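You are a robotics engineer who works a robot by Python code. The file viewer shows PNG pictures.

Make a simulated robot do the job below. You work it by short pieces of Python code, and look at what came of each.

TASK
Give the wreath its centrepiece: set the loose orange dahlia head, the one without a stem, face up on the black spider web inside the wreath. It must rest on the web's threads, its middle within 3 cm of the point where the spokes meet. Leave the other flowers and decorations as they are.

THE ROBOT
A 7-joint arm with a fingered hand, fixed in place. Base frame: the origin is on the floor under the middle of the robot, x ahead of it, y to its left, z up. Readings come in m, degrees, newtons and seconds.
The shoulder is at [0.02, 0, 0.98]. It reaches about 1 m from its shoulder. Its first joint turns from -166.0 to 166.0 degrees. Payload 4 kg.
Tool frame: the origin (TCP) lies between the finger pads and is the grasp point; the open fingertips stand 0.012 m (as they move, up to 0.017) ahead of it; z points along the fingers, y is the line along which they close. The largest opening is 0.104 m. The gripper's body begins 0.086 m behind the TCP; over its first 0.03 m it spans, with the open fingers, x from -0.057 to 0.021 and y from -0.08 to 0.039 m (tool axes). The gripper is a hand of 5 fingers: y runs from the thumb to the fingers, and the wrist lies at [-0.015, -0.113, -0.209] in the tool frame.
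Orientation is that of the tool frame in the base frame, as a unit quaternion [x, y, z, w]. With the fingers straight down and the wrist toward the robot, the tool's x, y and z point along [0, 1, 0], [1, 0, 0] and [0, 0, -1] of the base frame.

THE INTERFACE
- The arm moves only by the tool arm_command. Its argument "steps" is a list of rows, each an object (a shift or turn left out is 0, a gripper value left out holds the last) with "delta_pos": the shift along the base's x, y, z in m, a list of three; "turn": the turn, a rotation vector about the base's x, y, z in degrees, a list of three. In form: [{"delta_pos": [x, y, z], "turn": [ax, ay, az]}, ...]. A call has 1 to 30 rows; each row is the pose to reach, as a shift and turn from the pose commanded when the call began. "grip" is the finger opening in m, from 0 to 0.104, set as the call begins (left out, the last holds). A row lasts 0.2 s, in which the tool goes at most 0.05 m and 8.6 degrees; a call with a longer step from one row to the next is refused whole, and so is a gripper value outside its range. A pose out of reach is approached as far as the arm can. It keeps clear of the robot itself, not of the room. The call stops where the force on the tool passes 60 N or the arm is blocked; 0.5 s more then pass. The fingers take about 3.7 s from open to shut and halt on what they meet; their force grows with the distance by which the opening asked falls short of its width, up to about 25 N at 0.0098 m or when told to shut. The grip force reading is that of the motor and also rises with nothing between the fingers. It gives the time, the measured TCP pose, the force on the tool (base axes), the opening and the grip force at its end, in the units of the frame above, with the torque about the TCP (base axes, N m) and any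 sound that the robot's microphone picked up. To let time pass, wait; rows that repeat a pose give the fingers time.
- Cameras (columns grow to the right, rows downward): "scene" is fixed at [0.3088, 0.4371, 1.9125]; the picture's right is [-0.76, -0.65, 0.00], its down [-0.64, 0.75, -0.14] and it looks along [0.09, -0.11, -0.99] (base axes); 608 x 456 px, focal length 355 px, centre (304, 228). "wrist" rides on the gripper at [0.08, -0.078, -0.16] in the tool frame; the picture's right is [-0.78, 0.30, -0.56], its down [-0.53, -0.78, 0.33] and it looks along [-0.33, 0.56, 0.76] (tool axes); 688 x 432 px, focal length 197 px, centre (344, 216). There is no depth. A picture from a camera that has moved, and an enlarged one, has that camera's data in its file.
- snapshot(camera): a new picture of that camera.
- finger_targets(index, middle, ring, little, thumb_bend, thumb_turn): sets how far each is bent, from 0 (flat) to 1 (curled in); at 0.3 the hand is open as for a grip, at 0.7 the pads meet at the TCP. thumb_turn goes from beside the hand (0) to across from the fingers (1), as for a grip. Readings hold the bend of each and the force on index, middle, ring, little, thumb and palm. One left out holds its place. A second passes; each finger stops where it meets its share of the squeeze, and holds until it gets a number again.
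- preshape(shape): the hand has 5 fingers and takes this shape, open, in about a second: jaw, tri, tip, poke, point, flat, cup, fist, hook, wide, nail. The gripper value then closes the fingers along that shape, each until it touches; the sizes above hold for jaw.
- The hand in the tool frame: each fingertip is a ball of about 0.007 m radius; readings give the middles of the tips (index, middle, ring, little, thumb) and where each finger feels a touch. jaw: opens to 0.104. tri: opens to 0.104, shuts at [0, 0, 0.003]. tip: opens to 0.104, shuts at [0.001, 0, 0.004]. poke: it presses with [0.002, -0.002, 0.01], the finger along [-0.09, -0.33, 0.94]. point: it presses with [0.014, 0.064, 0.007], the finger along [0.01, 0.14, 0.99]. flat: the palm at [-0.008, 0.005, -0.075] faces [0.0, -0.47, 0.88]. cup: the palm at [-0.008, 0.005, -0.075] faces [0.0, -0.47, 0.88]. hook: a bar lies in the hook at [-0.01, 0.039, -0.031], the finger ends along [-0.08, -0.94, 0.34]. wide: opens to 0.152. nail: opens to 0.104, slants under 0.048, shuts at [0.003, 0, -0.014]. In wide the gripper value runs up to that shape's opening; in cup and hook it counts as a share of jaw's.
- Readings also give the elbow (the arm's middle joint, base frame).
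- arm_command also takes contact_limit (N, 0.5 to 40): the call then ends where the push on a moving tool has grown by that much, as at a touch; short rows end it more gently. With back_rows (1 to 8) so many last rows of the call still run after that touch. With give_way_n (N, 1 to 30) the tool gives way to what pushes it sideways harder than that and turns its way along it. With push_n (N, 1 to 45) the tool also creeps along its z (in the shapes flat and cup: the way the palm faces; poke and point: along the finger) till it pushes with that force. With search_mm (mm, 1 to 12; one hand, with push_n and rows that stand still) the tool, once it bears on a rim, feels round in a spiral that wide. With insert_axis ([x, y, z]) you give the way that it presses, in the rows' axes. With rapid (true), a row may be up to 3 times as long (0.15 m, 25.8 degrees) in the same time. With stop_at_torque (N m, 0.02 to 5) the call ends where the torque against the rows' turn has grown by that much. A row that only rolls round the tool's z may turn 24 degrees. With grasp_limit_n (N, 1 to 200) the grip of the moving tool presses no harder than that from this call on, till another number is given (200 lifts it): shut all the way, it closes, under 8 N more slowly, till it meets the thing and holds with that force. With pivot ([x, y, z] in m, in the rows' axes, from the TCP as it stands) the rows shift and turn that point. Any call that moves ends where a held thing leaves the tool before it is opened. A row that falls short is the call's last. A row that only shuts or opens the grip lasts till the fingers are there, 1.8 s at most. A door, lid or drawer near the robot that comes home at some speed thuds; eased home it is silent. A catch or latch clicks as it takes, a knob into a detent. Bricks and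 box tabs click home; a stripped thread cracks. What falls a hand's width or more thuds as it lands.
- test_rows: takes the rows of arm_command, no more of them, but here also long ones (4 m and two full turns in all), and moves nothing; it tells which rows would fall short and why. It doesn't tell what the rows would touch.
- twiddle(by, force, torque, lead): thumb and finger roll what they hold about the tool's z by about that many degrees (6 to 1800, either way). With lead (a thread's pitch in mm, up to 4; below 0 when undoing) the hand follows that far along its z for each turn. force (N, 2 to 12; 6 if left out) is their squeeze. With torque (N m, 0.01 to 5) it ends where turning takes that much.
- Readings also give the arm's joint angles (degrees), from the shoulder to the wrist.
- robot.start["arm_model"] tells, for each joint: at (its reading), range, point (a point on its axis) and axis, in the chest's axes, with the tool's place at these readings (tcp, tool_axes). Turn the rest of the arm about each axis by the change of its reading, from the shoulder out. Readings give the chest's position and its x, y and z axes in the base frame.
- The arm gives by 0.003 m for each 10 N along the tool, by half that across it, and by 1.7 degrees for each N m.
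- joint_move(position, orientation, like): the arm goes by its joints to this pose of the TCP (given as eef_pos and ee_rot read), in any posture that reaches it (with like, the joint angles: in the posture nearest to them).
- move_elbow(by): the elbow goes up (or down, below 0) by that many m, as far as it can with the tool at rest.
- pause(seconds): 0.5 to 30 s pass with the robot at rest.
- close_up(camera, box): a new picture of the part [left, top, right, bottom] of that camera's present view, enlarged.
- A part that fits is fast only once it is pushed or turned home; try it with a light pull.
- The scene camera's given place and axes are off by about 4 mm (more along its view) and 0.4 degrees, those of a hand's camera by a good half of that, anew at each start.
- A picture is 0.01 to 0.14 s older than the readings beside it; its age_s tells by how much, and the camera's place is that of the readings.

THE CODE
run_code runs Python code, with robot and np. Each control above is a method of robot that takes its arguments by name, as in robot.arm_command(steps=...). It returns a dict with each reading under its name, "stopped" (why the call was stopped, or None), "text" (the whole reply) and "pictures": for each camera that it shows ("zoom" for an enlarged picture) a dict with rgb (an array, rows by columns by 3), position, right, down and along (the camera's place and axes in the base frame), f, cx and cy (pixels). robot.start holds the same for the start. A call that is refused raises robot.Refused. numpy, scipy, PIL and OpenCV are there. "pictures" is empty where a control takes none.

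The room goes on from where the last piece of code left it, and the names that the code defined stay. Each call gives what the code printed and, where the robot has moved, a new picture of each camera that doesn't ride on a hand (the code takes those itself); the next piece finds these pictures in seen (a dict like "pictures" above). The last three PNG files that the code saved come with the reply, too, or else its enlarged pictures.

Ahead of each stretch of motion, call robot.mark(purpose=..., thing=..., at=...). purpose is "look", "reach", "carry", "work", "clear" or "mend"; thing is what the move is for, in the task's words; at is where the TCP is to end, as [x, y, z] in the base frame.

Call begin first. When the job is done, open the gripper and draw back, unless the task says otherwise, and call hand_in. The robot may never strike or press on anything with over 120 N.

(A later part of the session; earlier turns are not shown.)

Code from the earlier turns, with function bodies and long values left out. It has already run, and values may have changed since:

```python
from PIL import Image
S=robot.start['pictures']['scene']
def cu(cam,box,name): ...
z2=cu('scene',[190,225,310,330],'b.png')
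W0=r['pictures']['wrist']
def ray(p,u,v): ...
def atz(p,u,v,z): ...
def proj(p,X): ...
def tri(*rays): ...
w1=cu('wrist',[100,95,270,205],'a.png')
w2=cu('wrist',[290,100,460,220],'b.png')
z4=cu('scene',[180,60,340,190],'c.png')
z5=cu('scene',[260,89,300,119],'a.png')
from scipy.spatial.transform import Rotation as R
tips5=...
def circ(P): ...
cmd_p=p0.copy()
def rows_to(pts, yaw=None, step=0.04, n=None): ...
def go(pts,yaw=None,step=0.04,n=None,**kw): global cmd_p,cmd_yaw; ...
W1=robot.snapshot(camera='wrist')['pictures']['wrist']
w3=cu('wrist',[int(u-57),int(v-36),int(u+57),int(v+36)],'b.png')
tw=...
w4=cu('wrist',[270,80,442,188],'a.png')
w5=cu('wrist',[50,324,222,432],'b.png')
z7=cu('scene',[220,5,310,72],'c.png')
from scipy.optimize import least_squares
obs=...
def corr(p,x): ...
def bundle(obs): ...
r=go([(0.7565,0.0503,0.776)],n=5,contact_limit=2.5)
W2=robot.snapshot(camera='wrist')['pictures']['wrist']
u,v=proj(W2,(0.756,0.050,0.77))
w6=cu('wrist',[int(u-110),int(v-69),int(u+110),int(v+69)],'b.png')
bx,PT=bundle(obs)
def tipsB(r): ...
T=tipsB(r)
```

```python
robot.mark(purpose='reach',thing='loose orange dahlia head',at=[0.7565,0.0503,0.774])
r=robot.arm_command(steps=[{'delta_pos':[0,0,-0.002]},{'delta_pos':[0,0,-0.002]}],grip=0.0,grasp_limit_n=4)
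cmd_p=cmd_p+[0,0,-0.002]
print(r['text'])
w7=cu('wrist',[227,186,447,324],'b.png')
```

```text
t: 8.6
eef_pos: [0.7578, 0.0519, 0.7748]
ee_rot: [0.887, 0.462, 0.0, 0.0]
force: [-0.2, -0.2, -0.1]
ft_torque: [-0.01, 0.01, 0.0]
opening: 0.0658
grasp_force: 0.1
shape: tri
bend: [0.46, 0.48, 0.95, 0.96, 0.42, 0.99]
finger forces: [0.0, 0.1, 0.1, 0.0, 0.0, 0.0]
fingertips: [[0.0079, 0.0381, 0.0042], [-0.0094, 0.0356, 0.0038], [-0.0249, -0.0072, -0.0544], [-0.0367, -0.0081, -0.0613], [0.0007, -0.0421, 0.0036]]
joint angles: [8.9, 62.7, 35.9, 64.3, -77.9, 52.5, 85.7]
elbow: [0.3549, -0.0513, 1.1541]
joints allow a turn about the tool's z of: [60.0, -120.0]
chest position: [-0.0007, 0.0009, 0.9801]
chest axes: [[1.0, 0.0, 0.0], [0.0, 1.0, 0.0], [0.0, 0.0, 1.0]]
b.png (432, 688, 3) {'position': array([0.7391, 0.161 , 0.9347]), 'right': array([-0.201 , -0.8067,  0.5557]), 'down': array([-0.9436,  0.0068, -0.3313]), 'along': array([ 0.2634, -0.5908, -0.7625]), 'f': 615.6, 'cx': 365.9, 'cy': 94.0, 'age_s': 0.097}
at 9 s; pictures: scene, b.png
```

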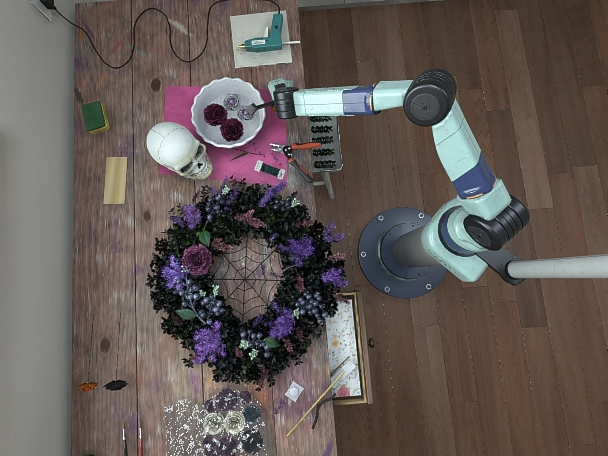

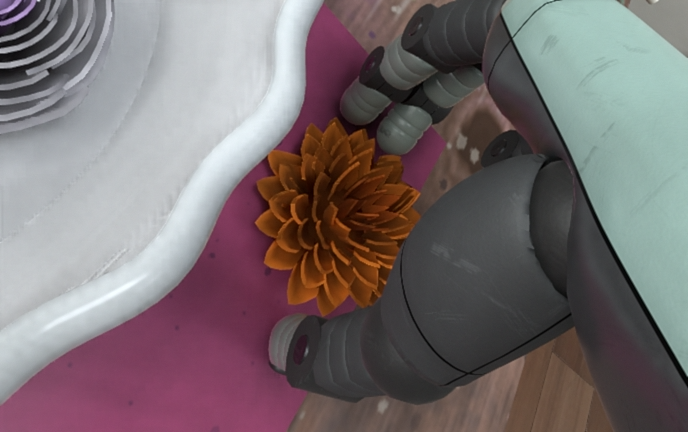

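```python
r=robot.pause(seconds=1.0)
print(r['text'])
w7=cu('wrist',[227,186,447,324],'b.png')
```

```text
t: 10.0
eef_pos: [0.7578, 0.0518, 0.7751]
ee_rot: [0.887, 0.462, 0.0, 0.0]
force: [0.2, 0.0, -0.3]
mean force: [-0.21, -0.09, 0.8]
ft_torque: [0.01, -0.02, -0.02]
opening: 0.053
grasp_force: 3.6
shape: tri
bend: [0.53, 0.54, 0.98, 1.0, 0.46, 1.0]
finger forces: [1.5, 1.6, 0.0, 0.1, 3.3, 0.1]
fingertips: [[0.009, 0.029, 0.0038], [-0.0088, 0.0277, 0.0039], [-0.0243, -0.0071, -0.0602], [-0.036, -0.0081, -0.0662], [0.0004, -0.0392, 0.0022]]
touch: [[0.0084, 0.0238, 0.0056], [-0.0073, 0.0237, 0.0064], -, -, [0.0, -0.0329, 0.006]]
joint angles: [8.9, 62.7, 36.0, 64.3, -77.9, 52.5, 85.6]
elbow: [0.3549, -0.0513, 1.1541]
chest position: [-0.0007, 0.0009, 0.9801]
chest axes: [[1.0, 0.0, 0.0], [0.0, 1.0, 0.0], [0.0, 0.0, 1.0]]
b.png (432, 688, 3) {'position': array([0.7391, 0.161 , 0.9351]), 'right': array([-0.2011, -0.8068,  0.5557]), 'down': array([-0.9436,  0.0069, -0.3313]), 'along': array([ 0.2634, -0.5908, -0.7626]), 'f': 615.6, 'cx': 365.9, 'cy': 94.0, 'age_s': 0.078}
at 10 s; pictures: scene, b.png
```

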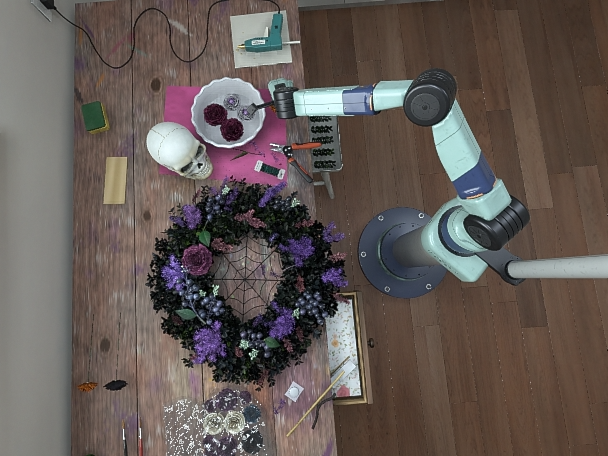

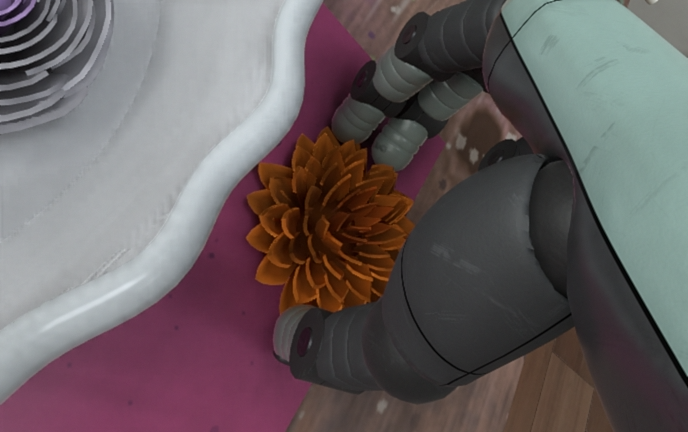

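```python
robot.mark(purpose='carry',thing='loose orange dahlia head',at=[0.752,0.048,0.85])
r=go([(0.7565,0.0503,0.81),(0.752,0.048,0.85)],step=0.018)
w8=cu('wrist',[227,186,447,324],'b.png')
```

```text
t: 11.2
eef_pos: [0.7535, 0.0513, 0.8231]
ee_rot: [0.887, 0.462, 0.001, -0.001]
force: [0.9, -0.9, 0.6]
ft_torque: [0.01, 0.03, 0.0]
opening: 0.0324
grasp_force: 0.0
shape: tri
bend: [0.6, 0.61, 0.95, 0.96, 0.56, 1.0]
finger forces: [0.0, 0.0, 0.1, 0.0, 0.0, 0.0]
fingertips: [[0.0091, 0.0215, 0.0044], [-0.0091, 0.0189, 0.0041], [-0.025, -0.0086, -0.0557], [-0.0361, -0.008, -0.0614], [0.0004, -0.0268, 0.0031]]
joint angles: [9.6, 58.3, 37.4, 64.5, -74.2, 55.1, 81.9]
elbow: [0.3384, -0.0546, 1.181]
joints allow a turn about the tool's z of: [60.0, -120.0]
chest position: [-0.0007, 0.0009, 0.9801]
chest axes: [[1.0, 0.0, 0.0001], [0.0, 1.0, 0.0], [-0.0001, 0.0, 1.0]]
stopped in row 4: the held thing left the tool; the commanded pose is now the measured one
b.png (432, 688, 3) {'position': array([0.7371, 0.1606, 0.9849]), 'right': array([-0.2026, -0.807 ,  0.5546]), 'down': array([-0.9432,  0.0085, -0.3322]), 'along': array([ 0.2633, -0.5904, -0.7629]), 'f': 615.6, 'cx': 365.9, 'cy': 94.0, 'age_s': 0.069}
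at 11 s; pictures: scene, b.png
```

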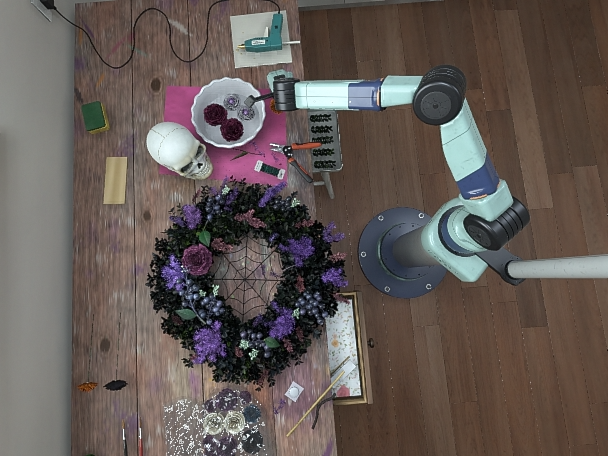

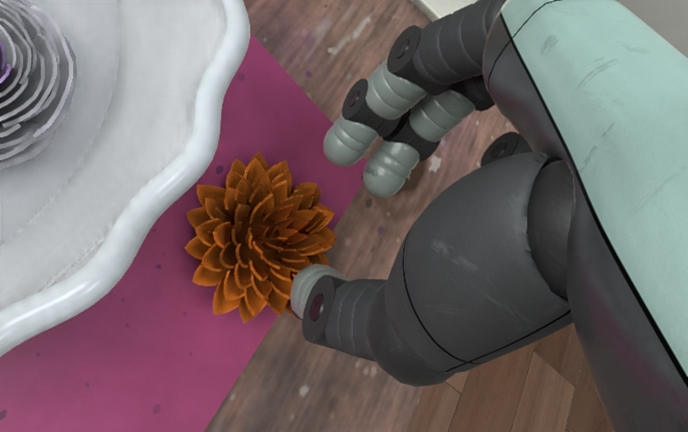

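```python
u,v=proj(robot.snapshot(camera='wrist')['pictures']['wrist'],(0.753,0.054,0.77))
w9=cu('wrist',[int(u-57),int(v-36),int(u+57),int(v+36)],'b.png')
t8=[(260,152),(236,158),(197,185),(186,213),(185,249),(192,281),(215,315),(245,323),(335,238),(334,213),(318,183),(286,160)]
for z in (0.765,0.769,0.773): print(circ([atz(corr(w8,bx),u,v,z) for u,v in t8]))
```

```text
b.png (432, 688, 3) {'position': array([0.7373, 0.1606, 0.9851]), 'right': array([-0.2025, -0.8069,  0.5549]), 'down': array([-0.9434,  0.0087, -0.3316]), 'along': array([ 0.2627, -0.5906, -0.763 ]), 'f': 1181.1, 'cx': 536.0, 'cy': -66.0, 'age_s': 0.069}
(array([0.7558, 0.0516]), np.float64(0.03242640854660826))
(array([0.7555, 0.0536]), np.float64(0.03183447092789965))
(array([0.7552, 0.0556]), np.float64(0.03124253330916034))
at 12 s; pictures: b.png
```

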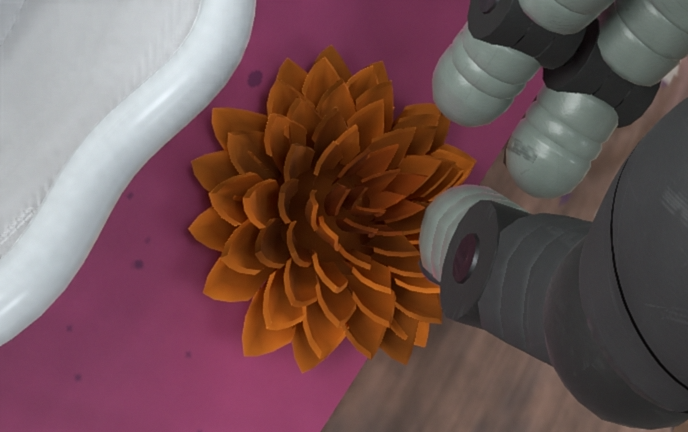

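```python
robot.mark(purpose='mend',thing='loose orange dahlia head',at=[0.7578,0.0518,0.771])
r=go([(0.7575,0.0518,0.798)],n=7,grip=0.082)
if r['opening']>0.074:
    r=go([(0.7575,0.0518,0.778)],n=3,contact_limit=3)
    if not r['stopped']:
        r=go([(0.7575,0.0518,0.767)],n=10,contact_limit=2.0)
w7=cu('wrist',[227,186,447,324],'b.png')
```

```text
t: 14.1
eef_pos: [0.7587, 0.0518, 0.7985]
ee_rot: [0.887, 0.462, 0.001, 0.0]
force: [0.1, 0.6, 0.4]
ft_torque: [-0.03, -0.02, 0.02]
opening: 0.0839
grasp_force: 0.1
shape: tri
bend: [0.38, 0.39, 0.95, 0.96, 0.38, 0.98]
finger forces: [0.1, 0.0, 0.0, 0.0, 0.0, 0.0]
fingertips: [[0.0087, 0.0481, 0.0031], [-0.0086, 0.0481, 0.0032], [-0.0253, -0.0076, -0.0552], [-0.0361, -0.008, -0.0614], [-0.0006, -0.049, 0.0034]]
joint angles: [8.7, 60.7, 35.8, 63.5, -75.1, 53.6, 83.0]
elbow: [0.3484, -0.0502, 1.1657]
joints allow a turn about the tool's z of: [60.0, -120.0]
chest position: [-0.0007, 0.0009, 0.9801]
chest axes: [[1.0, 0.0, 0.0], [0.0, 1.0, 0.0], [0.0, 0.0, 1.0]]
t: 15.4
eef_pos: [0.7591, 0.0528, 0.7779]
ee_rot: [0.887, 0.462, 0.001, 0.0]
force: [0.2, 0.3, -1.2]
ft_torque: [-0.01, -0.01, 0.05]
opening: 0.0839
grasp_force: 0.0
shape: tri
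bend: [0.38, 0.39, 0.95, 0.96, 0.38, 0.98]
finger forces: [0.1, 0.0, 0.0, 0.0, 0.0, 0.0]
fingertips: [[0.0087, 0.0481, 0.0031], [-0.0086, 0.0481, 0.0032], [-0.0253, -0.0076, -0.0552], [-0.0361, -0.008, -0.0614], [-0.0006, -0.049, 0.0034]]
joint angles: [8.1, 62.1, 34.5, 63.8, -76.0, 52.1, 84.8]
elbow: [0.3506, -0.0483, 1.1587]
joints allow a turn about the tool's z of: [60.0, -120.0]
chest position: [-0.0007, 0.0009, 0.9801]
chest axes: [[1.0, 0.0, 0.0], [0.0, 1.0, 0.0], [0.0, 0.0, 1.0]]
t: 17.4
eef_pos: [0.7582, 0.0518, 0.7737]
ee_rot: [0.887, 0.462, 0.0, 0.001]
force: [-0.1, -0.2, 0.5]
ft_torque: [0.02, -0.02, 0.03]
opening: 0.084
grasp_force: 0.0
shape: tri
bend: [0.38, 0.38, 0.95, 0.96, 0.38, 0.98]
finger forces: [0.1, 0.3, 0.1, 0.1, 0.1, 0.0]
fingertips: [[0.0087, 0.0481, 0.0031], [-0.008, 0.0482, 0.0043], [-0.0253, -0.0076, -0.0552], [-0.0361, -0.008, -0.0614], [-0.0006, -0.049, 0.0034]]
touch: [-, [-0.0115, 0.0495, 0.0119], -, -, -]
joint angles: [7.9, 62.4, 34.1, 63.9, -76.3, 51.7, 85.2]
elbow: [0.3537, -0.0471, 1.158]
joints allow a turn about the tool's z of: [60.0, -120.0]
chest position: [-0.0007, 0.0009, 0.9801]
chest axes: [[1.0, 0.0, 0.0], [0.0, 1.0, 0.0], [0.0, 0.0, 1.0]]
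stopped in row 7: the force on the tool changed by as much as was asked; the commanded pose now lies on the row's line, as far along as the tool got
b.png (432, 688, 3) {'position': array([0.7411, 0.1627, 0.9338]), 'right': array([-0.2039, -0.8055,  0.5564]), 'down': array([-0.9428,  0.0083, -0.3334]), 'along': array([ 0.264 , -0.5925, -0.7611]), 'f': 615.6, 'cx': 365.9, 'cy': 94.0, 'age_s': 0.073}
at 17 s; pictures: scene, b.png
```

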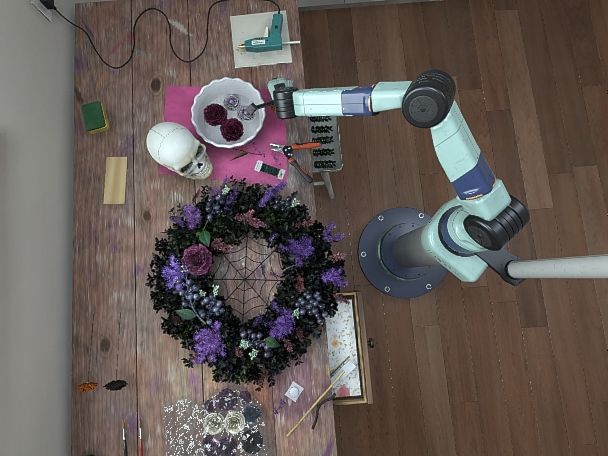

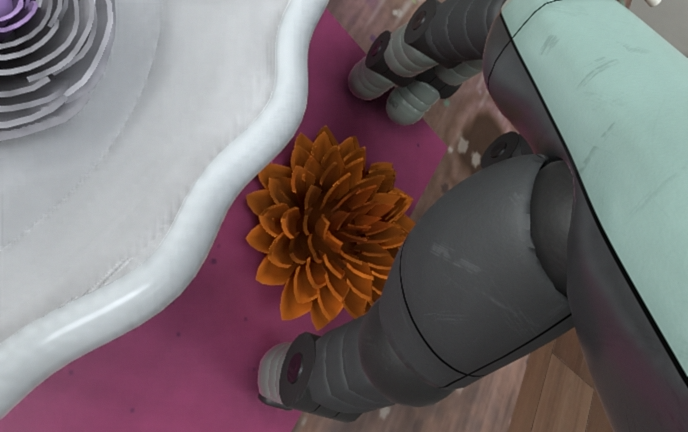

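```python
robot.mark(purpose='reach',thing='loose orange dahlia head',at=[0.758,0.0518,0.772])
xd=np.array([0.574,0.819,0]); tilt=[float(a) for a in -1.2*xd]
r=robot.arm_command(steps=[{'delta_pos':[0,0,-0.0007],'turn':tilt}]*3,push_n=2.5)
print(r['text'])
r=robot.arm_command(steps=[{'delta_pos':[0,0,0]}]*8,grip=0.0,grasp_limit_n=5,push_n=2.5)
print(r['text'])
print(tipsB(r))
w7=cu('wrist',[227,186,447,324],'b.png')
```

```text
t: 18.6
eef_pos: [0.7583, 0.0524, 0.773]
ee_rot: [0.887, 0.462, 0.007, 0.007]
force: [-1.2, 0.7, 4.5]
mean force: [-0.51, 0.21, 2.93]
ft_torque: [0.06, 0.08, -0.05]
opening: 0.0819
grasp_force: 0.1
shape: tri
bend: [0.38, 0.4, 0.95, 0.96, 0.38, 0.98]
finger forces: [0.1, 1.4, 0.0, 0.0, 2.6, 0.1]
fingertips: [[0.0087, 0.0481, 0.0031], [-0.0082, 0.0467, 0.0038], [-0.0249, -0.0069, -0.0546], [-0.0359, -0.0088, -0.0622], [-0.0002, -0.0498, 0.0029]]
touch: [-, [-0.0127, 0.0476, 0.012], -, -, [0.003, -0.0558, 0.0107]]
joint angles: [7.6, 62.1, 33.3, 64.8, -77.4, 50.9, 87.0]
elbow: [0.3519, -0.0437, 1.1596]
joints allow a turn about the tool's z of: [60.0, -120.0]
chest position: [-0.0008, 0.0009, 0.9801]
chest axes: [[1.0, 0.0, 0.0001], [0.0, 1.0, 0.0], [-0.0001, 0.0, 1.0]]
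t: 21.9
eef_pos: [0.7581, 0.0514, 0.7748]
ee_rot: [0.887, 0.462, 0.007, 0.007]
force: [-0.6, 0.3, 1.6]
mean force: [-0.87, 0.44, 2.95]
ft_torque: [0.06, 0.01, -0.04]
opening: 0.0503
grasp_force: 5.4
shape: tri
bend: [0.53, 0.54, 1.0, 1.0, 0.48, 1.0]
finger forces: [2.5, 2.1, 0.0, 0.0, 5.6, 0.0]
fingertips: [[0.0097, 0.0273, 0.0039], [-0.0088, 0.028, 0.0047], [-0.0252, -0.0053, -0.064], [-0.0363, -0.0055, -0.0691], [-0.0004, -0.0395, 0.0033]]
touch: [[0.0071, 0.0233, 0.0059], [-0.0067, 0.0237, 0.0062], -, -, [0.001, -0.0353, 0.0071]]
joint angles: [7.6, 61.9, 33.2, 64.8, -77.3, 50.9, 87.0]
elbow: [0.3515, -0.046, 1.1598]
joints allow a turn about the tool's z of: [60.0, -120.0]
chest position: [-0.0008, 0.0009, 0.9801]
chest axes: [[1.0, 0.0, 0.0001], [0.0, 1.0, 0.0], [-0.0001, 0.0, 1.0]]
[[0.7861 0.0437 0.7715]
 [0.7761 0.0281 0.7706]
 [0.7381 0.0342 0.8385]
 [0.7315 0.0252 0.8436]
 [0.7256 0.0737 0.7708]]
b.png (432, 688, 3) {'position': array([0.7377, 0.1639, 0.9321]), 'right': array([-0.2125, -0.8015,  0.5588]), 'down': array([-0.9371,  0.0051, -0.3489]), 'along': array([ 0.2769, -0.5979, -0.7522]), 'f': 615.6, 'cx': 365.9, 'cy': 94.0, 'age_s': 0.093}
at 22 s; pictures: scene, b.png
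```

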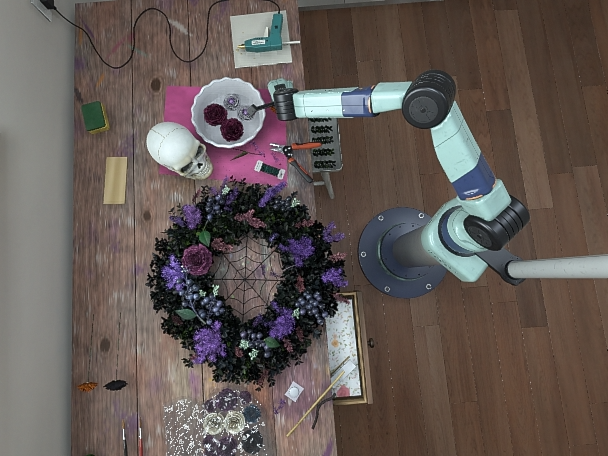

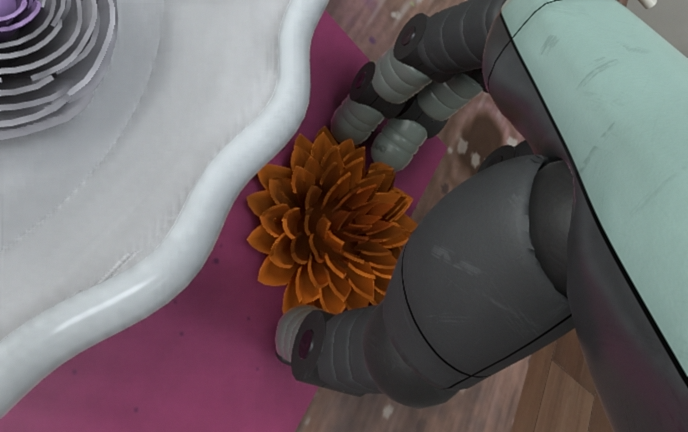

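```python
cmd_p=np.array(r['eef_pos'])
robot.mark(purpose='carry',thing='loose orange dahlia head',at=[0.758,0.0514,0.805])
r=robot.arm_command(steps=[{'delta_pos':[0,0,z]} for z in (0.002,0.005,0.009,0.015,0.022,0.03)])
cmd_p=cmd_p+[0,0,0.03] if not r['stopped'] else np.array(r['eef_pos'])
print(r['text'])
w8=cu('wrist',[227,186,447,324],'b.png')
```

```text
t: 23.7
eef_pos: [0.7576, 0.0507, 0.8026]
ee_rot: [0.887, 0.462, 0.007, 0.007]
force: [-0.6, -0.8, 0.5]
ft_torque: [0.0, 0.03, 0.01]
opening: 0.0296
grasp_force: 0.1
shape: tri
bend: [0.62, 0.62, 1.0, 1.0, 0.56, 1.0]
finger forces: [0.4, 1.0, 0.0, 0.1, 1.2, 0.0]
fingertips: [[0.0078, 0.0179, 0.0026], [-0.0087, 0.0187, 0.0025], [-0.0251, -0.0047, -0.0637], [-0.0363, -0.0055, -0.0691], [0.0001, -0.0229, 0.0019]]
touch: [[0.0073, 0.014, 0.0084], [-0.005, 0.0165, 0.0107], -, -, [-0.0023, -0.0215, 0.0086]]
joint angles: [8.1, 59.5, 34.1, 64.8, -75.1, 52.4, 84.5]
elbow: [0.3478, -0.0455, 1.1732]
joints allow a turn about the tool's z of: [60.0, -130.0]
chest position: [-0.0007, 0.0009, 0.9801]
chest axes: [[1.0, 0.0, 0.0], [0.0, 1.0, 0.0], [0.0, 0.0, 1.0]]
b.png (432, 688, 3) {'position': array([0.7368, 0.1625, 0.9616]), 'right': array([-0.2134, -0.802 ,  0.558 ]), 'down': array([-0.9366,  0.0054, -0.3505]), 'along': array([ 0.2781, -0.5974, -0.7522]), 'f': 615.6, 'cx': 365.9, 'cy': 94.0, 'age_s': 0.078}
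at 24 s; pictures: scene, b.png
```

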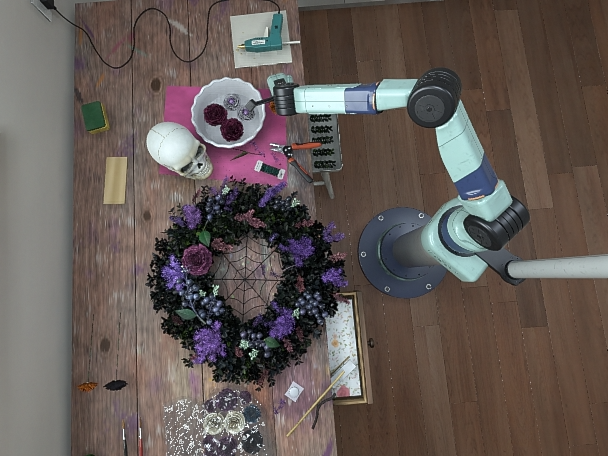

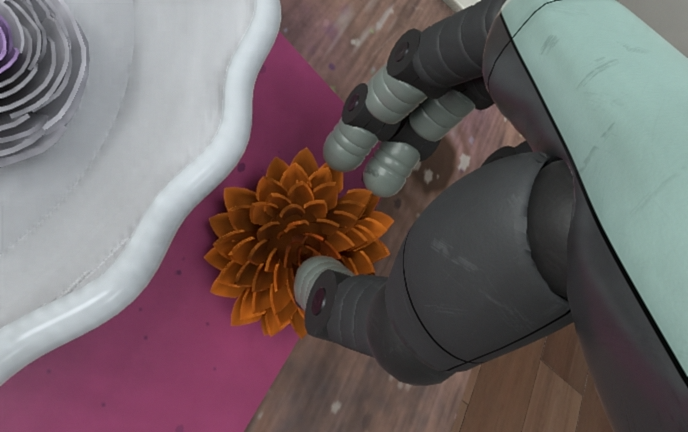

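```python
rr=robot.snapshot(camera='wrist'); print(rr['text'])
w9=cu('wrist',[267,228,381,300],'b.png')
z8=cu('scene',[240,60,320,120],'a.png')
```

```text
taken
b.png (432, 688, 3) {'position': array([0.7368, 0.1625, 0.9616]), 'right': array([-0.2134, -0.802 ,  0.558 ]), 'down': array([-0.9366,  0.0054, -0.3505]), 'along': array([ 0.2781, -0.5974, -0.7522]), 'f': 1181.1, 'cx': 464.0, 'cy': -72.0, 'age_s': 0.078}
a.png (456, 608, 3) {'position': array([0.3088, 0.4371, 1.9125]), 'right': array([-0.7606, -0.6492,  0.    ]), 'down': array([-0.6429,  0.7533, -0.139 ]), 'along': array([ 0.0902, -0.1057, -0.9903]), 'f': 2701.3, 'cx': 486.4, 'cy': 1276.8, 'age_s': 0.095}
at 24 s; pictures: b.png, a.png
```

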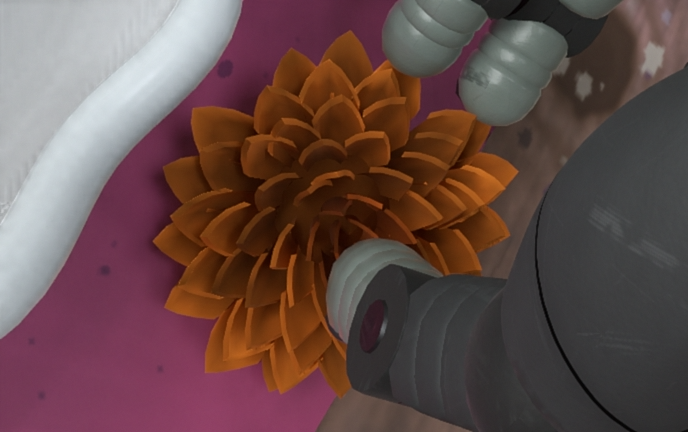

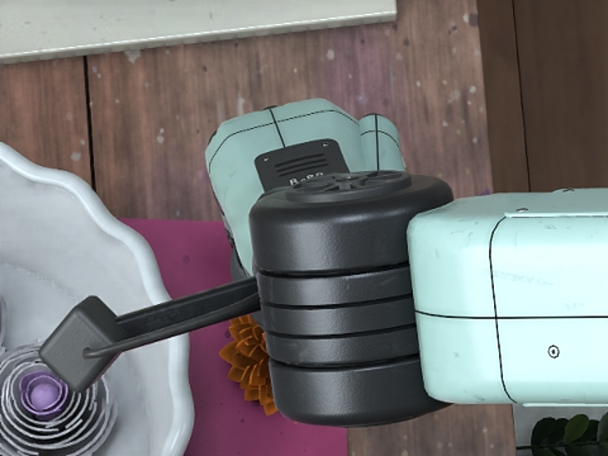

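```python
old=dict(w9); old.update(position=np.array([0.7373,0.1606,0.9851]),right=np.array([-0.2025,-0.8069,0.5549]),down=np.array([-0.9434,0.0087,-0.3316]),along=np.array([0.2627,-0.5906,-0.763]),cx=536.,cy=-66.)
A=[(384,62),(331,46),(288,58),(212,109),(192,160),(188,229),(204,293),(244,357),(306,373),(406,363),(475,159)]
B=[(400,62),(350,30),(292,48),(193,107),(163,167),(152,240),(165,310),(205,372),(281,394),(345,398),(518,170),(510,235)]
PA=np.array([atz(corr(old,bx),u,v,0.769) for u,v in A]);PB=np.array([atz(corr(w9,bx),u,v,0.769) for u,v in B])
print(PA,PB,circ(PA),circ(PB))
print([proj(corr(w9,bx),p) for p in PA])
from PIL import ImageDraw
g=lambda a:(255*(a/255.)**0.6).astype(np.uint8)
im=Image.fromarray(g(w9['rgb'])).resize((1376,864),Image.LANCZOS);d=ImageDraw.Draw(im)
for p in PA:
    u,v=2*proj(corr(w9,bx),p); d.ellipse([u-4,v-4,u+4,v+4],fill='cyan')
Rt=R.from_quat(r['ee_rot'])
for t in r['touch']:
    if isinstance(t,(list,np.ndarray)):
        u,v=2*proj(corr(w9,bx),np.array(r['eef_pos'])+Rt.apply(t)); d.ellipse([u-4,v-4,u+4,v+4],fill='red')
for t in tipsB(r):
    u,v=2*proj(corr(w9,bx),t); d.ellipse([u-4,v-4,u+4,v+4],fill='blue')
im.save('a.png')
```

```text
[[0.7836 0.039  0.769 ]
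 [0.7878 0.0505 0.769 ]
 [0.786  0.0603 0.769 ]
 [0.7773 0.0771 0.769 ]
 [0.7682 0.0822 0.769 ]
 [0.7559 0.0845 0.769 ]
 [0.7443 0.083  0.769 ]
 [0.7321 0.0773 0.769 ]
 [0.7269 0.0661 0.769 ]
 [0.7242 0.0455 0.769 ]
 [0.761  0.0213 0.769 ]] [[0.7798 0.032  0.769 ]
 [0.7869 0.042  0.769 ]
 [0.7842 0.0552 0.769 ]
 [0.775  0.0764 0.769 ]
 [0.7654 0.0834 0.769 ]
 [0.7538 0.087  0.769 ]
 [0.7425 0.0864 0.769 ]
 [0.7317 0.0813 0.769 ]
 [0.7254 0.0687 0.769 ]
 [0.7221 0.0571 0.769 ]
 [0.7553 0.0089 0.769 ]
 [0.7431 0.0146 0.769 ]] (array([0.7552, 0.0531]), np.float64(0.03206301239028151)) (array([0.752 , 0.0493]), np.float64(0.03571710330070209))
[array([366.2602,  45.6056]), array([310.6396,  28.0746]), array([266.0246,  40.4816]), array([187.3281,  94.6087]), array([167.326 , 149.5689]), array([164.6431, 224.4605]), array([183.1586, 294.2668]), array([227.3068, 364.1819]), array([293.5305, 381.321 ]), array([398.5691, 369.7481]), array([463.6546, 149.6303])]
at 24 s; pictures: a.png
```

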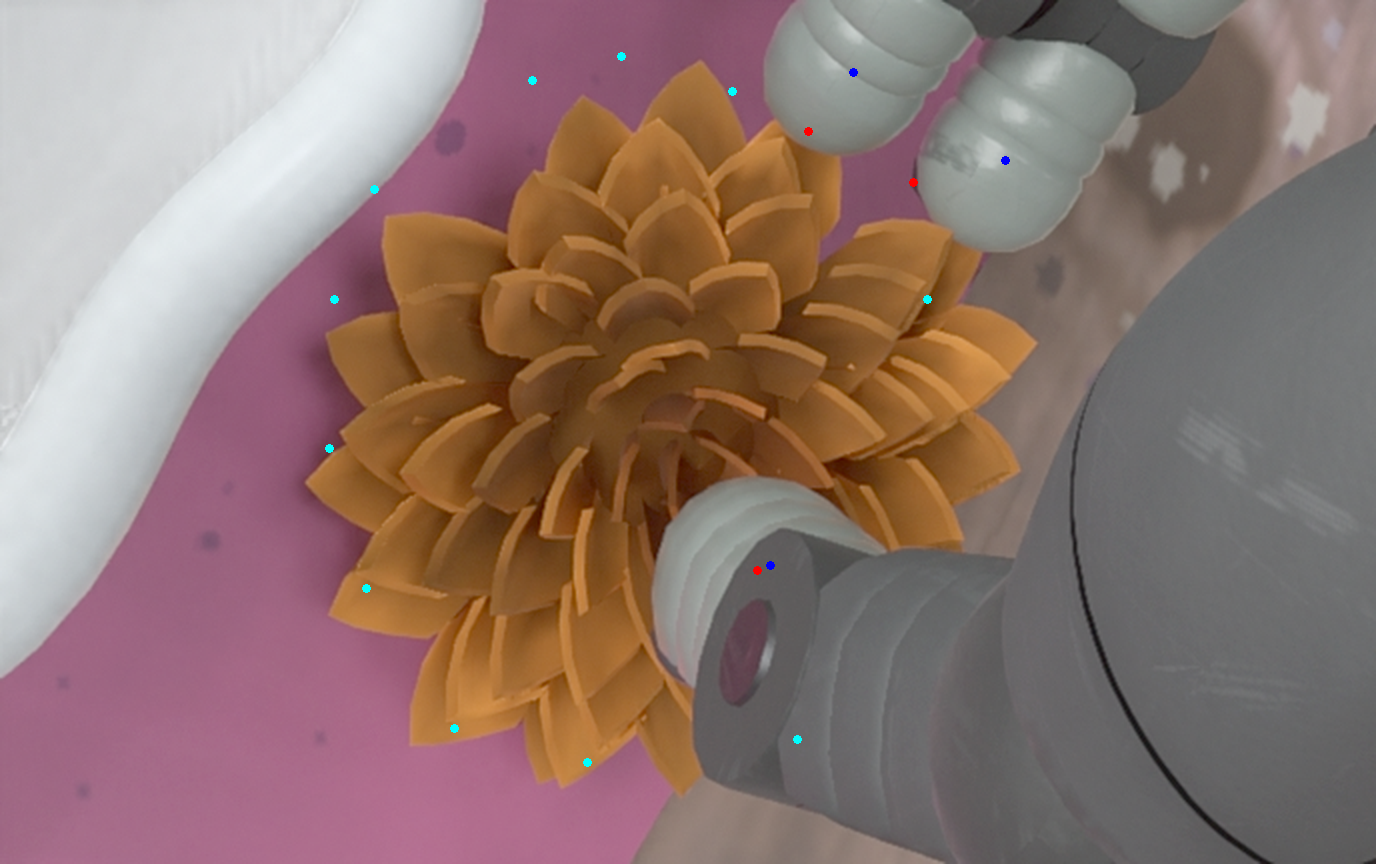

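```python
c0=np.array([0.7552,0.0531,0.762])
ia=[0,1,2,3,4,5,6,7,8,10];ib=[0,1,2,3,4,5,6,7,8,10]
def f(x): return np.concatenate([proj(corr(w9,bx),c0+x[:3]+R.from_rotvec(x[3:]).apply(PA[i]-c0))-B[j] for i,j in zip(ia,ib)])
for a in (0,-0.4,-0.8):
    s=least_squares(f,np.r_[0,0,0.003,a*xd],loss='soft_l1',f_scale=2)
    print(s.cost,s.x[:3],np.degrees(s.x[3:]),R.from_rotvec(s.x[3:]).apply([0,0,1]))
    for t,c in zip(r['touch'],tipsB(r)):
        if isinstance(t,(list,np.ndarray)):
            q=R.from_rotvec(s.x[3:]).inv().apply(np.array(r['eef_pos'])+Rt.apply(t)-c0-s.x[:3]); k=R.from_rotvec(s.x[3:]).inv().apply(c-c0-s.x[:3])
            print('  r,h',np.hypot(*q[:2]),q[2],' tip',np.hypot(*k[:2]),k[2])
```

```text
66.00013645181726 [-0.0021  0.0016  0.0113] [-22.3783 -22.7637  -0.5616] [-0.3752  0.3726  0.8488]
  r,h 0.028904044021477237 0.008140315104953128  tip 0.03512836821277132 0.011194788217511418
  r,h 0.029831235937767365 0.003732663052214463  tip 0.03672483653569646 0.009304142795991942
  r,h 0.00573313268058352 0.024977229839737658  tip 0.0034274461542045716 0.03166079132673491
66.00013645242322 [-0.0021  0.0016  0.0113] [-22.3783 -22.7637  -0.5616] [-0.3752  0.3726  0.8488]
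  r,h 0.028904047006026674 0.008140328733103476  tip 0.0351283707098729 0.011194802137069396
  r,h 0.02983123756852766 0.0037326687705739425  tip 0.03672483860313531 0.009304145834761435
  r,h 0.005733139908856939 0.024977235245434725  tip 0.003427459426360313 0.03166079796262689
66.00013645176418 [-0.0021  0.0016  0.0113] [-22.3783 -22.7637  -0.5616] [-0.3752  0.3726  0.8488]
  r,h 0.028904045099904938 0.008140321906340205  tip 0.03512836897737311 0.01119479541242043
  r,h 0.02983123668102687 0.003732667146432826  tip 0.036724837166227056 0.009304146238207234
  r,h 0.005733135381959461 0.02497723235675549  tip 0.003427450693084253 0.0316607943734841
at 24 s; pictures: none, as the robot has not moved
```

```python
robot.mark(purpose='mend',thing='loose orange dahlia head',at=[0.7576,0.0507,0.812])
r=robot.arm_command(steps=[{'delta_pos':[0,0,z],'turn':[float(-k*a) for a in tilt]} for z,k in ((0,0),(0.001,0.2),(0.003,0.5),(0.006,0.8),(0.008,1))],grip=0.055)
cmd_p=cmd_p+[0,0,0.008]
print(r['text'])
w10=cu('wrist',[262,228,376,300],'b.png')
```

```text
t: 25.6
eef_pos: [0.7579, 0.0512, 0.8112]
ee_rot: [0.888, 0.461, 0.002, 0.0]
force: [-0.5, 0.6, 0.1]
ft_torque: [0.02, -0.01, 0.0]
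opening: 0.0554
grasp_force: 0.1
shape: tri
bend: [0.49, 0.48, 0.95, 0.96, 0.49, 1.0]
finger forces: [0.1, 0.0, 0.0, 0.0, 0.0, 0.0]
fingertips: [[0.0091, 0.034, 0.004], [-0.0094, 0.0346, 0.0034], [-0.0253, -0.0068, -0.056], [-0.0371, -0.0082, -0.0622], [0.0003, -0.0357, 0.0029]]
joint angles: [8.4, 59.2, 34.9, 63.8, -73.3, 53.6, 82.2]
elbow: [0.3413, -0.0439, 1.1746]
joints allow a turn about the tool's z of: [60.0, -120.0]
chest position: [-0.0007, 0.0009, 0.9801]
chest axes: [[1.0, 0.0, 0.0], [0.0, 1.0, 0.0], [0.0, 0.0, 1.0]]
b.png (432, 688, 3) {'position': array([0.7396, 0.1615, 0.9723]), 'right': array([-0.2023, -0.8056,  0.5568]), 'down': array([-0.9426,  0.0061, -0.3338]), 'along': array([ 0.2654, -0.5924, -0.7606]), 'f': 1181.1, 'cx': 494.0, 'cy': -72.0, 'age_s': 0.079}
at 26 s; pictures: scene, b.png
```

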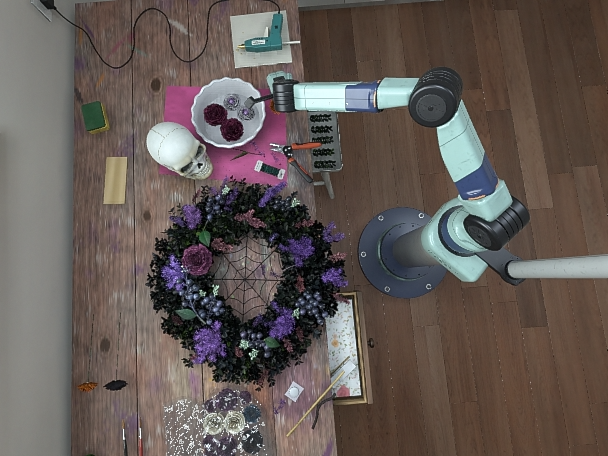

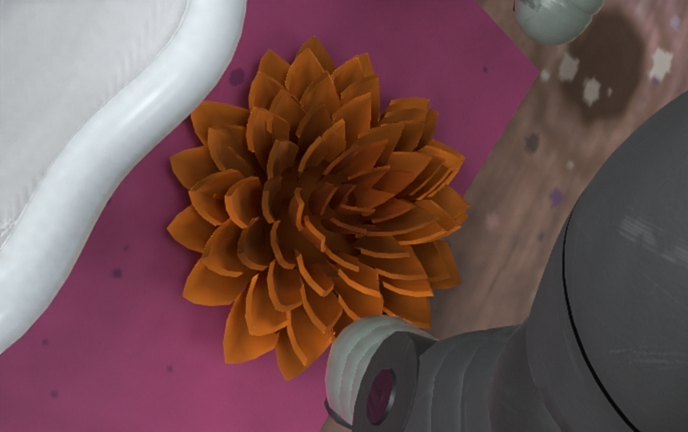

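```python
t10=[(316,37),(270,49),(191,112),(170,157),(167,229),(182,294),(225,364),(287,381),(461,286),(469,207),(465,158),(429,99),(368,53)]
cc,rad=circ([atz(corr(w10,bx),u,v,0.769) for u,v in t10]);print(cc,rad)
robot.mark(purpose='reach',thing='loose orange dahlia head',at=[float(cc[0]),float(cc[1]),0.775])
r=robot.preshape(shape='nail');print(r['text'])
tgt=np.r_[cc,0]-0.002*xd
r=go([(tgt[0],tgt[1],0.797)],n=8,grip=0.066)
print(tipsB(r))
w11=cu('wrist',[227,186,447,324],'b.png')
```

```text
[0.7554 0.0544] 0.03198815838525433
t: 26.5
eef_pos: [0.7578, 0.0513, 0.8111]
ee_rot: [0.888, 0.461, 0.002, 0.0]
force: [0.2, -0.2, -0.3]
ft_torque: [0.01, 0.01, 0.03]
opening: 0.0915
grasp_force: 0.1
shape: nail
bend: [0.31, 0.92, 0.95, 0.96, 0.34, 0.98]
finger forces: [0.0, 0.0, 0.1, 0.1, 0.0, 0.0]
fingertips: [[-0.0001, 0.0576, 0.003], [-0.0094, -0.004, -0.0456], [-0.0253, -0.0068, -0.056], [-0.0371, -0.0082, -0.0622], [0.0, -0.0587, 0.0018]]
joint angles: [8.4, 59.2, 34.9, 63.9, -73.4, 53.6, 82.2]
elbow: [0.3437, -0.0479, 1.1764]
chest position: [-0.0007, 0.0009, 0.9801]
chest axes: [[1.0, 0.0, 0.0], [0.0, 1.0, 0.0], [0.0, 0.0, 1.0]]
t: 28.8
eef_pos: [0.7554, 0.0529, 0.7952]
ee_rot: [0.888, 0.461, 0.002, 0.0]
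force: [0.1, 0.2, 1.2]
ft_torque: [-0.02, 0.0, 0.0]
opening: 0.0657
grasp_force: 0.0
shape: nail
bend: [0.46, 0.93, 0.95, 0.96, 0.4, 1.0]
finger forces: [0.0, 0.1, 0.0, 0.1, 0.1, 0.0]
fingertips: [[-0.0006, 0.0399, -0.0014], [-0.009, -0.0036, -0.0471], [-0.0253, -0.0068, -0.056], [-0.0358, -0.0079, -0.0618], [-0.0016, -0.0401, -0.0015]]
joint angles: [7.9, 59.9, 33.8, 64.8, -74.2, 52.4, 84.0]
elbow: [0.3439, -0.0427, 1.1721]
joints allow a turn about the tool's z of: [60.0, -130.0]
chest position: [-0.0007, 0.0009, 0.9801]
chest axes: [[1.0, 0.0, 0.0], [0.0, 1.0, 0.0], [0.0, 0.0, 1.0]]
[[0.7877 0.0294 0.7967]
 [0.7471 0.0475 0.8423]
 [0.7351 0.036  0.8511]
 [0.7281 0.0281 0.8569]
 [0.7217 0.0747 0.7966]]
b.png (432, 688, 3) {'position': array([0.7373, 0.1639, 0.9553]), 'right': array([-0.2047, -0.8057,  0.5558]), 'down': array([-0.9424,  0.0087, -0.3344]), 'along': array([ 0.2647, -0.5921, -0.7611]), 'f': 615.6, 'cx': 365.9, 'cy': 94.0, 'age_s': 0.091}
at 29 s; pictures: scene, b.png
```

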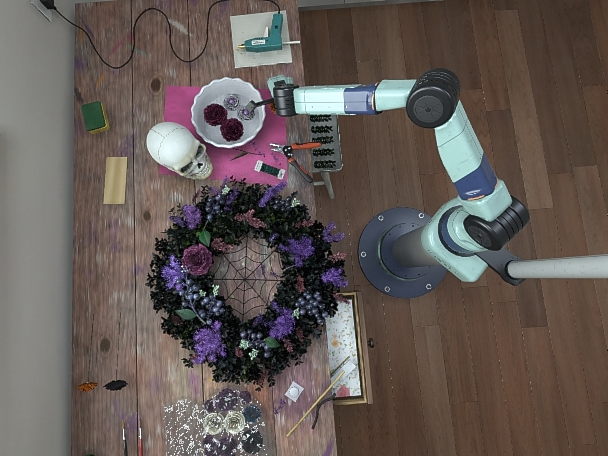

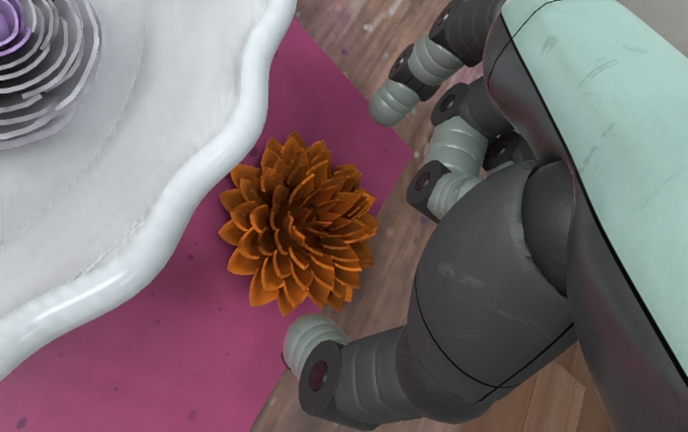

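```python
Wn=robot.snapshot(camera='wrist')['pictures']['wrist']
T=tipsB(r)
for t,nm in ((T[0],'a.png'),(T[4],'b.png')):
    u,v=proj(Wn,t); p=cu('wrist',[int(u-22),int(v-18),int(u+35),int(v+18)],nm)
    im=Image.fromarray(g(p['rgb']));d=ImageDraw.Draw(im)
    yd=np.array([0.819,-0.574,0])
    for off,col in (((0,0,0),'blue'),((0,0,-0.008),'red'),(0.008*yd,'green'),(0.008*xd,'yellow')):
        u,v=proj(corr(p,bx),t+np.array(off)); d.ellipse([u-3,v-3,u+3,v+3],fill=col)
    im.save(nm)
    if nm=='a.png': pa=p
    else: pb=p
```

```text
a.png (432, 688, 3) {'position': array([0.7373, 0.1639, 0.9553]), 'right': array([-0.2047, -0.8057,  0.5558]), 'down': array([-0.9424,  0.0087, -0.3344]), 'along': array([ 0.2647, -0.5921, -0.7611]), 'f': 2362.2, 'cx': 158.0, 'cy': 168.0, 'age_s': 0.091}
b.png (432, 688, 3) {'position': array([0.7373, 0.1639, 0.9553]), 'right': array([-0.2047, -0.8057,  0.5558]), 'down': array([-0.9424,  0.0087, -0.3344]), 'along': array([ 0.2647, -0.5921, -0.7611]), 'f': 2362.2, 'cx': 458.0, 'cy': -708.0, 'age_s': 0.091}
at 29 s; pictures: a.png, b.png
```

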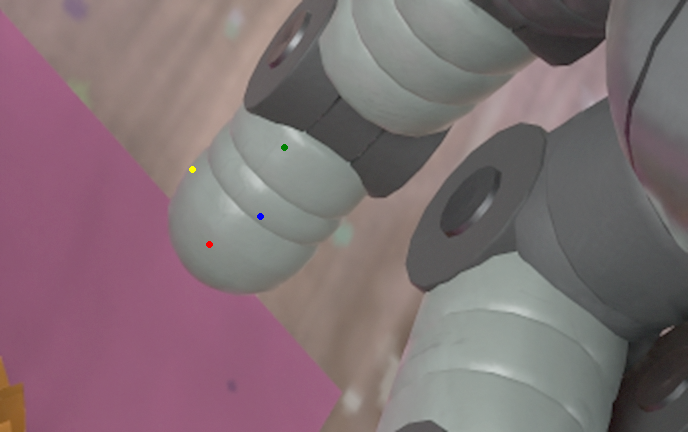

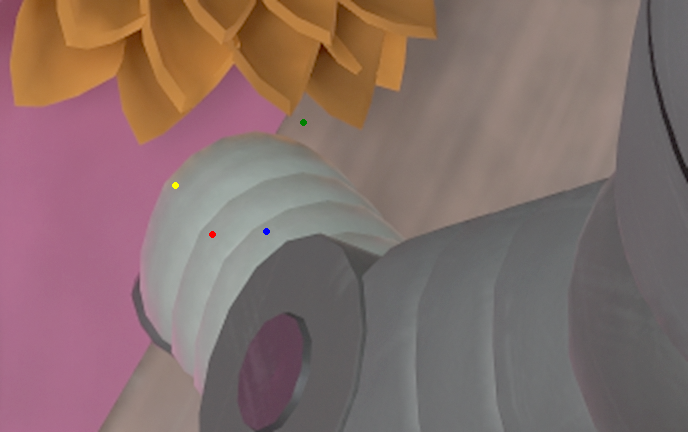

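```python
q=cmd_p+0.002*xd
r=go([(q[0],q[1],0.785),(q[0],q[1],0.772)],n=5,contact_limit=3)
r=robot.arm_command(steps=[{'delta_pos':[0,0,-0.001*k]} for k in (1,2,3,4)],grip=0.060,push_n=3)
print(r['text']);print(tipsB(r))
w11=cu('wrist',[267,206,419,302],'b.png')
```

```text
t: 30.3
eef_pos: [0.7537, 0.0552, 0.7713]
ee_rot: [0.888, 0.461, 0.002, 0.0]
force: [-1.0, 0.1, -0.1]
ft_torque: [-0.01, 0.03, 0.01]
opening: 0.0654
grasp_force: 0.0
shape: nail
bend: [0.46, 0.93, 0.95, 0.96, 0.4, 1.0]
finger forces: [0.1, 0.0, 0.1, 0.1, 0.0, 0.0]
fingertips: [[-0.0006, 0.0399, -0.0014], [-0.009, -0.0036, -0.0471], [-0.0253, -0.0068, -0.056], [-0.0358, -0.0079, -0.0618], [-0.0001, -0.0403, -0.0022]]
joint angles: [7.6, 62.3, 33.7, 64.6, -76.5, 51.4, 86.3]
elbow: [0.3534, -0.0431, 1.1548]
joints allow a turn about the tool's z of: [60.0, -130.0]
chest position: [-0.0007, 0.0009, 0.9801]
chest axes: [[1.0, 0.0, 0.0], [0.0, 1.0, 0.0], [0.0, 0.0, 1.0]]
t: 31.3
eef_pos: [0.7547, 0.0544, 0.7656]
ee_rot: [0.887, 0.461, 0.002, 0.0]
force: [0.2, -1.7, 2.5]
ft_torque: [-0.04, -0.03, 0.0]
opening: 0.0598
grasp_force: 0.0
shape: nail
bend: [0.5, 0.93, 0.95, 0.96, 0.38, 1.0]
finger forces: [2.2, 0.1, 0.0, 0.0, 0.8, 0.1]
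fingertips: [[0.0, 0.0372, -0.0052], [-0.009, -0.0036, -0.0471], [-0.0246, -0.0068, -0.0553], [-0.0375, -0.008, -0.0625], [0.0, -0.0386, -0.0062]]
touch: [[0.0035, 0.0368, 0.0035], -, -, -, [-0.0032, -0.0368, 0.0033]]
joint angles: [7.4, 62.7, 33.3, 64.6, -76.7, 51.0, 86.7]
elbow: [0.3568, -0.041, 1.1558]
joints allow a turn about the tool's z of: [60.0, -130.0]
chest position: [-0.0008, 0.0009, 0.9801]
chest axes: [[1.0, 0.0, 0.0001], [0.0, 1.0, 0.0], [-0.0001, 0.0, 1.0]]
[[0.7851 0.033  0.7709]
 [0.7464 0.049  0.8127]
 [0.7348 0.0381 0.8208]
 [0.7264 0.0282 0.828 ]
 [0.7231 0.0766 0.7717]]
b.png (432, 688, 3) {'position': array([0.7369, 0.1658, 0.9252]), 'right': array([-0.2049, -0.8053,  0.5563]), 'down': array([-0.9425,  0.0089, -0.3341]), 'along': array([ 0.2641, -0.5928, -0.7608]), 'f': 885.8, 'cx': 348.5, 'cy': 45.0, 'age_s': 0.097}
at 31 s; pictures: scene, b.png
```

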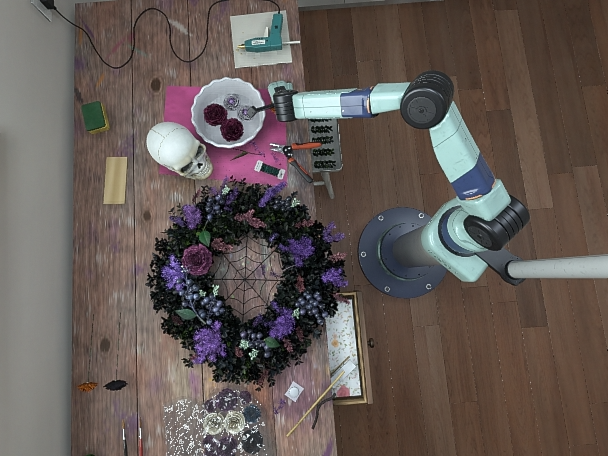

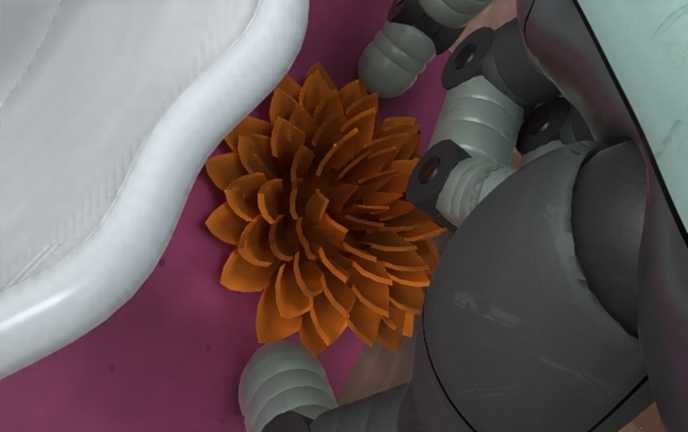

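```python
r=robot.arm_command(steps=[{'delta_pos':[0,0,-0.001*k]} for k in (1,2,3,4)],grip=0.054,push_n=3,grasp_limit_n=4)
print(r['text']);print(tipsB(r))
w11=cu('wrist',[267,206,419,302],'b.png')
```

```text
t: 32.7
eef_pos: [0.7558, 0.0539, 0.7605]
ee_rot: [0.887, 0.461, 0.002, 0.001]
force: [-1.4, -0.3, 2.6]
ft_torque: [-0.01, 0.0, -0.03]
opening: 0.0552
grasp_force: 3.0
shape: nail
bend: [0.55, 0.98, 1.0, 1.0, 0.38, 1.0]
finger forces: [3.9, 0.0, 0.0, 0.0, 2.6, 0.0]
fingertips: [[-0.0007, 0.0332, -0.0076], [-0.0092, -0.0045, -0.0546], [-0.0255, -0.0058, -0.0621], [-0.0367, -0.0068, -0.0683], [0.0, -0.035, -0.0102]]
touch: [[0.0013, 0.0306, -0.004], -, -, -, [0.0009, -0.0285, -0.0072]]
joint angles: [7.2, 63.0, 32.9, 64.6, -77.0, 50.7, 87.1]
elbow: [0.3559, -0.0435, 1.1521]
joints allow a turn about the tool's z of: [60.0, -130.0]
chest position: [-0.0008, 0.0009, 0.9801]
chest axes: [[1.0, 0.0, 0.0001], [0.0, 1.0, 0.0], [-0.0001, 0.0, 1.0]]
[[0.7825 0.0342 0.7682]
 [0.7466 0.049  0.8151]
 [0.7361 0.0364 0.8225]
 [0.7288 0.0278 0.8287]
 [0.7271 0.074  0.7706]]
b.png (432, 688, 3) {'position': array([0.7376, 0.1645, 0.9222]), 'right': array([-0.2063, -0.8046,  0.5568]), 'down': array([-0.9419,  0.0092, -0.3357]), 'along': array([ 0.2649, -0.5938, -0.7598]), 'f': 885.8, 'cx': 348.5, 'cy': 45.0, 'age_s': 0.098}
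at 33 s; pictures: scene, b.png
```

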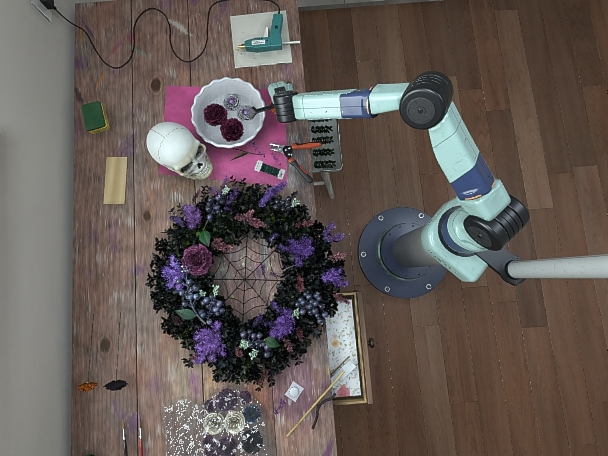

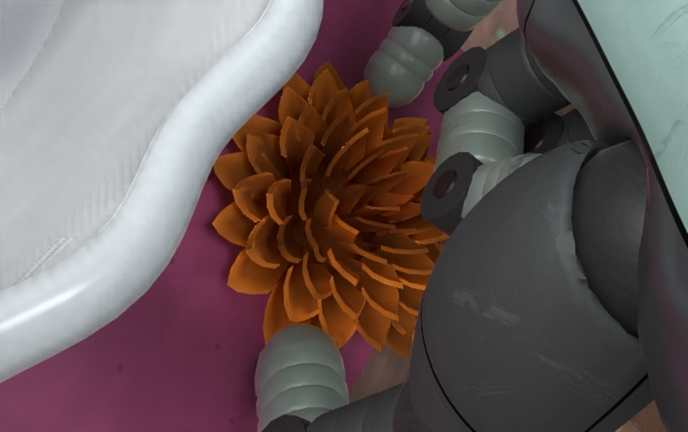

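```python
w12=cu('wrist',[288,216,402,288],'b.png')
Image.fromarray(g(w12['rgb'])).resize((1376,864),Image.LANCZOS).save('b.png')
P10=np.array([atz(corr(w10,bx),u,v,0.769) for u,v in t10])
c10=np.r_[cc,0.762]
def pose(p,idx,uv):
    def f(x): return np.concatenate([proj(corr(p,bx),c10+x[:3]+R.from_rotvec(x[3:]).apply(P10[i]-c10))-q for i,q in zip(idx,uv)])
    s=least_squares(f,np.zeros(6),loss='soft_l1',f_scale=2)
    print('cost',s.cost,'shift',s.x[:3],'rot',np.degrees(s.x[3:]));return s.x
pose(w11,[0,1,3,4,5,6],[(328,62),(296,75),(213,164),(212,222),(227,285),(267,349)])
print([2*proj(corr(w12,bx),p) for p in P10])
```

```text
b.png (432, 688, 3) {'position': array([0.7376, 0.1645, 0.9222]), 'right': array([-0.2063, -0.8046,  0.5568]), 'down': array([-0.9419,  0.0092, -0.3357]), 'along': array([ 0.2649, -0.5938, -0.7598]), 'f': 1181.1, 'cx': 338.0, 'cy': 0.0, 'age_s': 0.098}
cost 16.55387069785709 shift [-0.0015 -0.0011 -0.0002] rot [-1.2888  0.5897 -0.7559]
[array([613.3415,  33.6428]), array([514.227 ,  56.2411]), array([346.081 , 194.6905]), array([303.7039, 298.6241]), array([304.5757, 469.1098]), array([345.5767, 625.302 ]), array([450.6545, 795.2593]), array([591.6694, 838.0633]), array([959.0444, 620.7318]), array([964.9163, 438.201 ]), array([949.5038, 325.2561]), array([864.7271, 187.0806]), array([727.8988,  75.8708])]
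at 33 s; pictures: b.png
```

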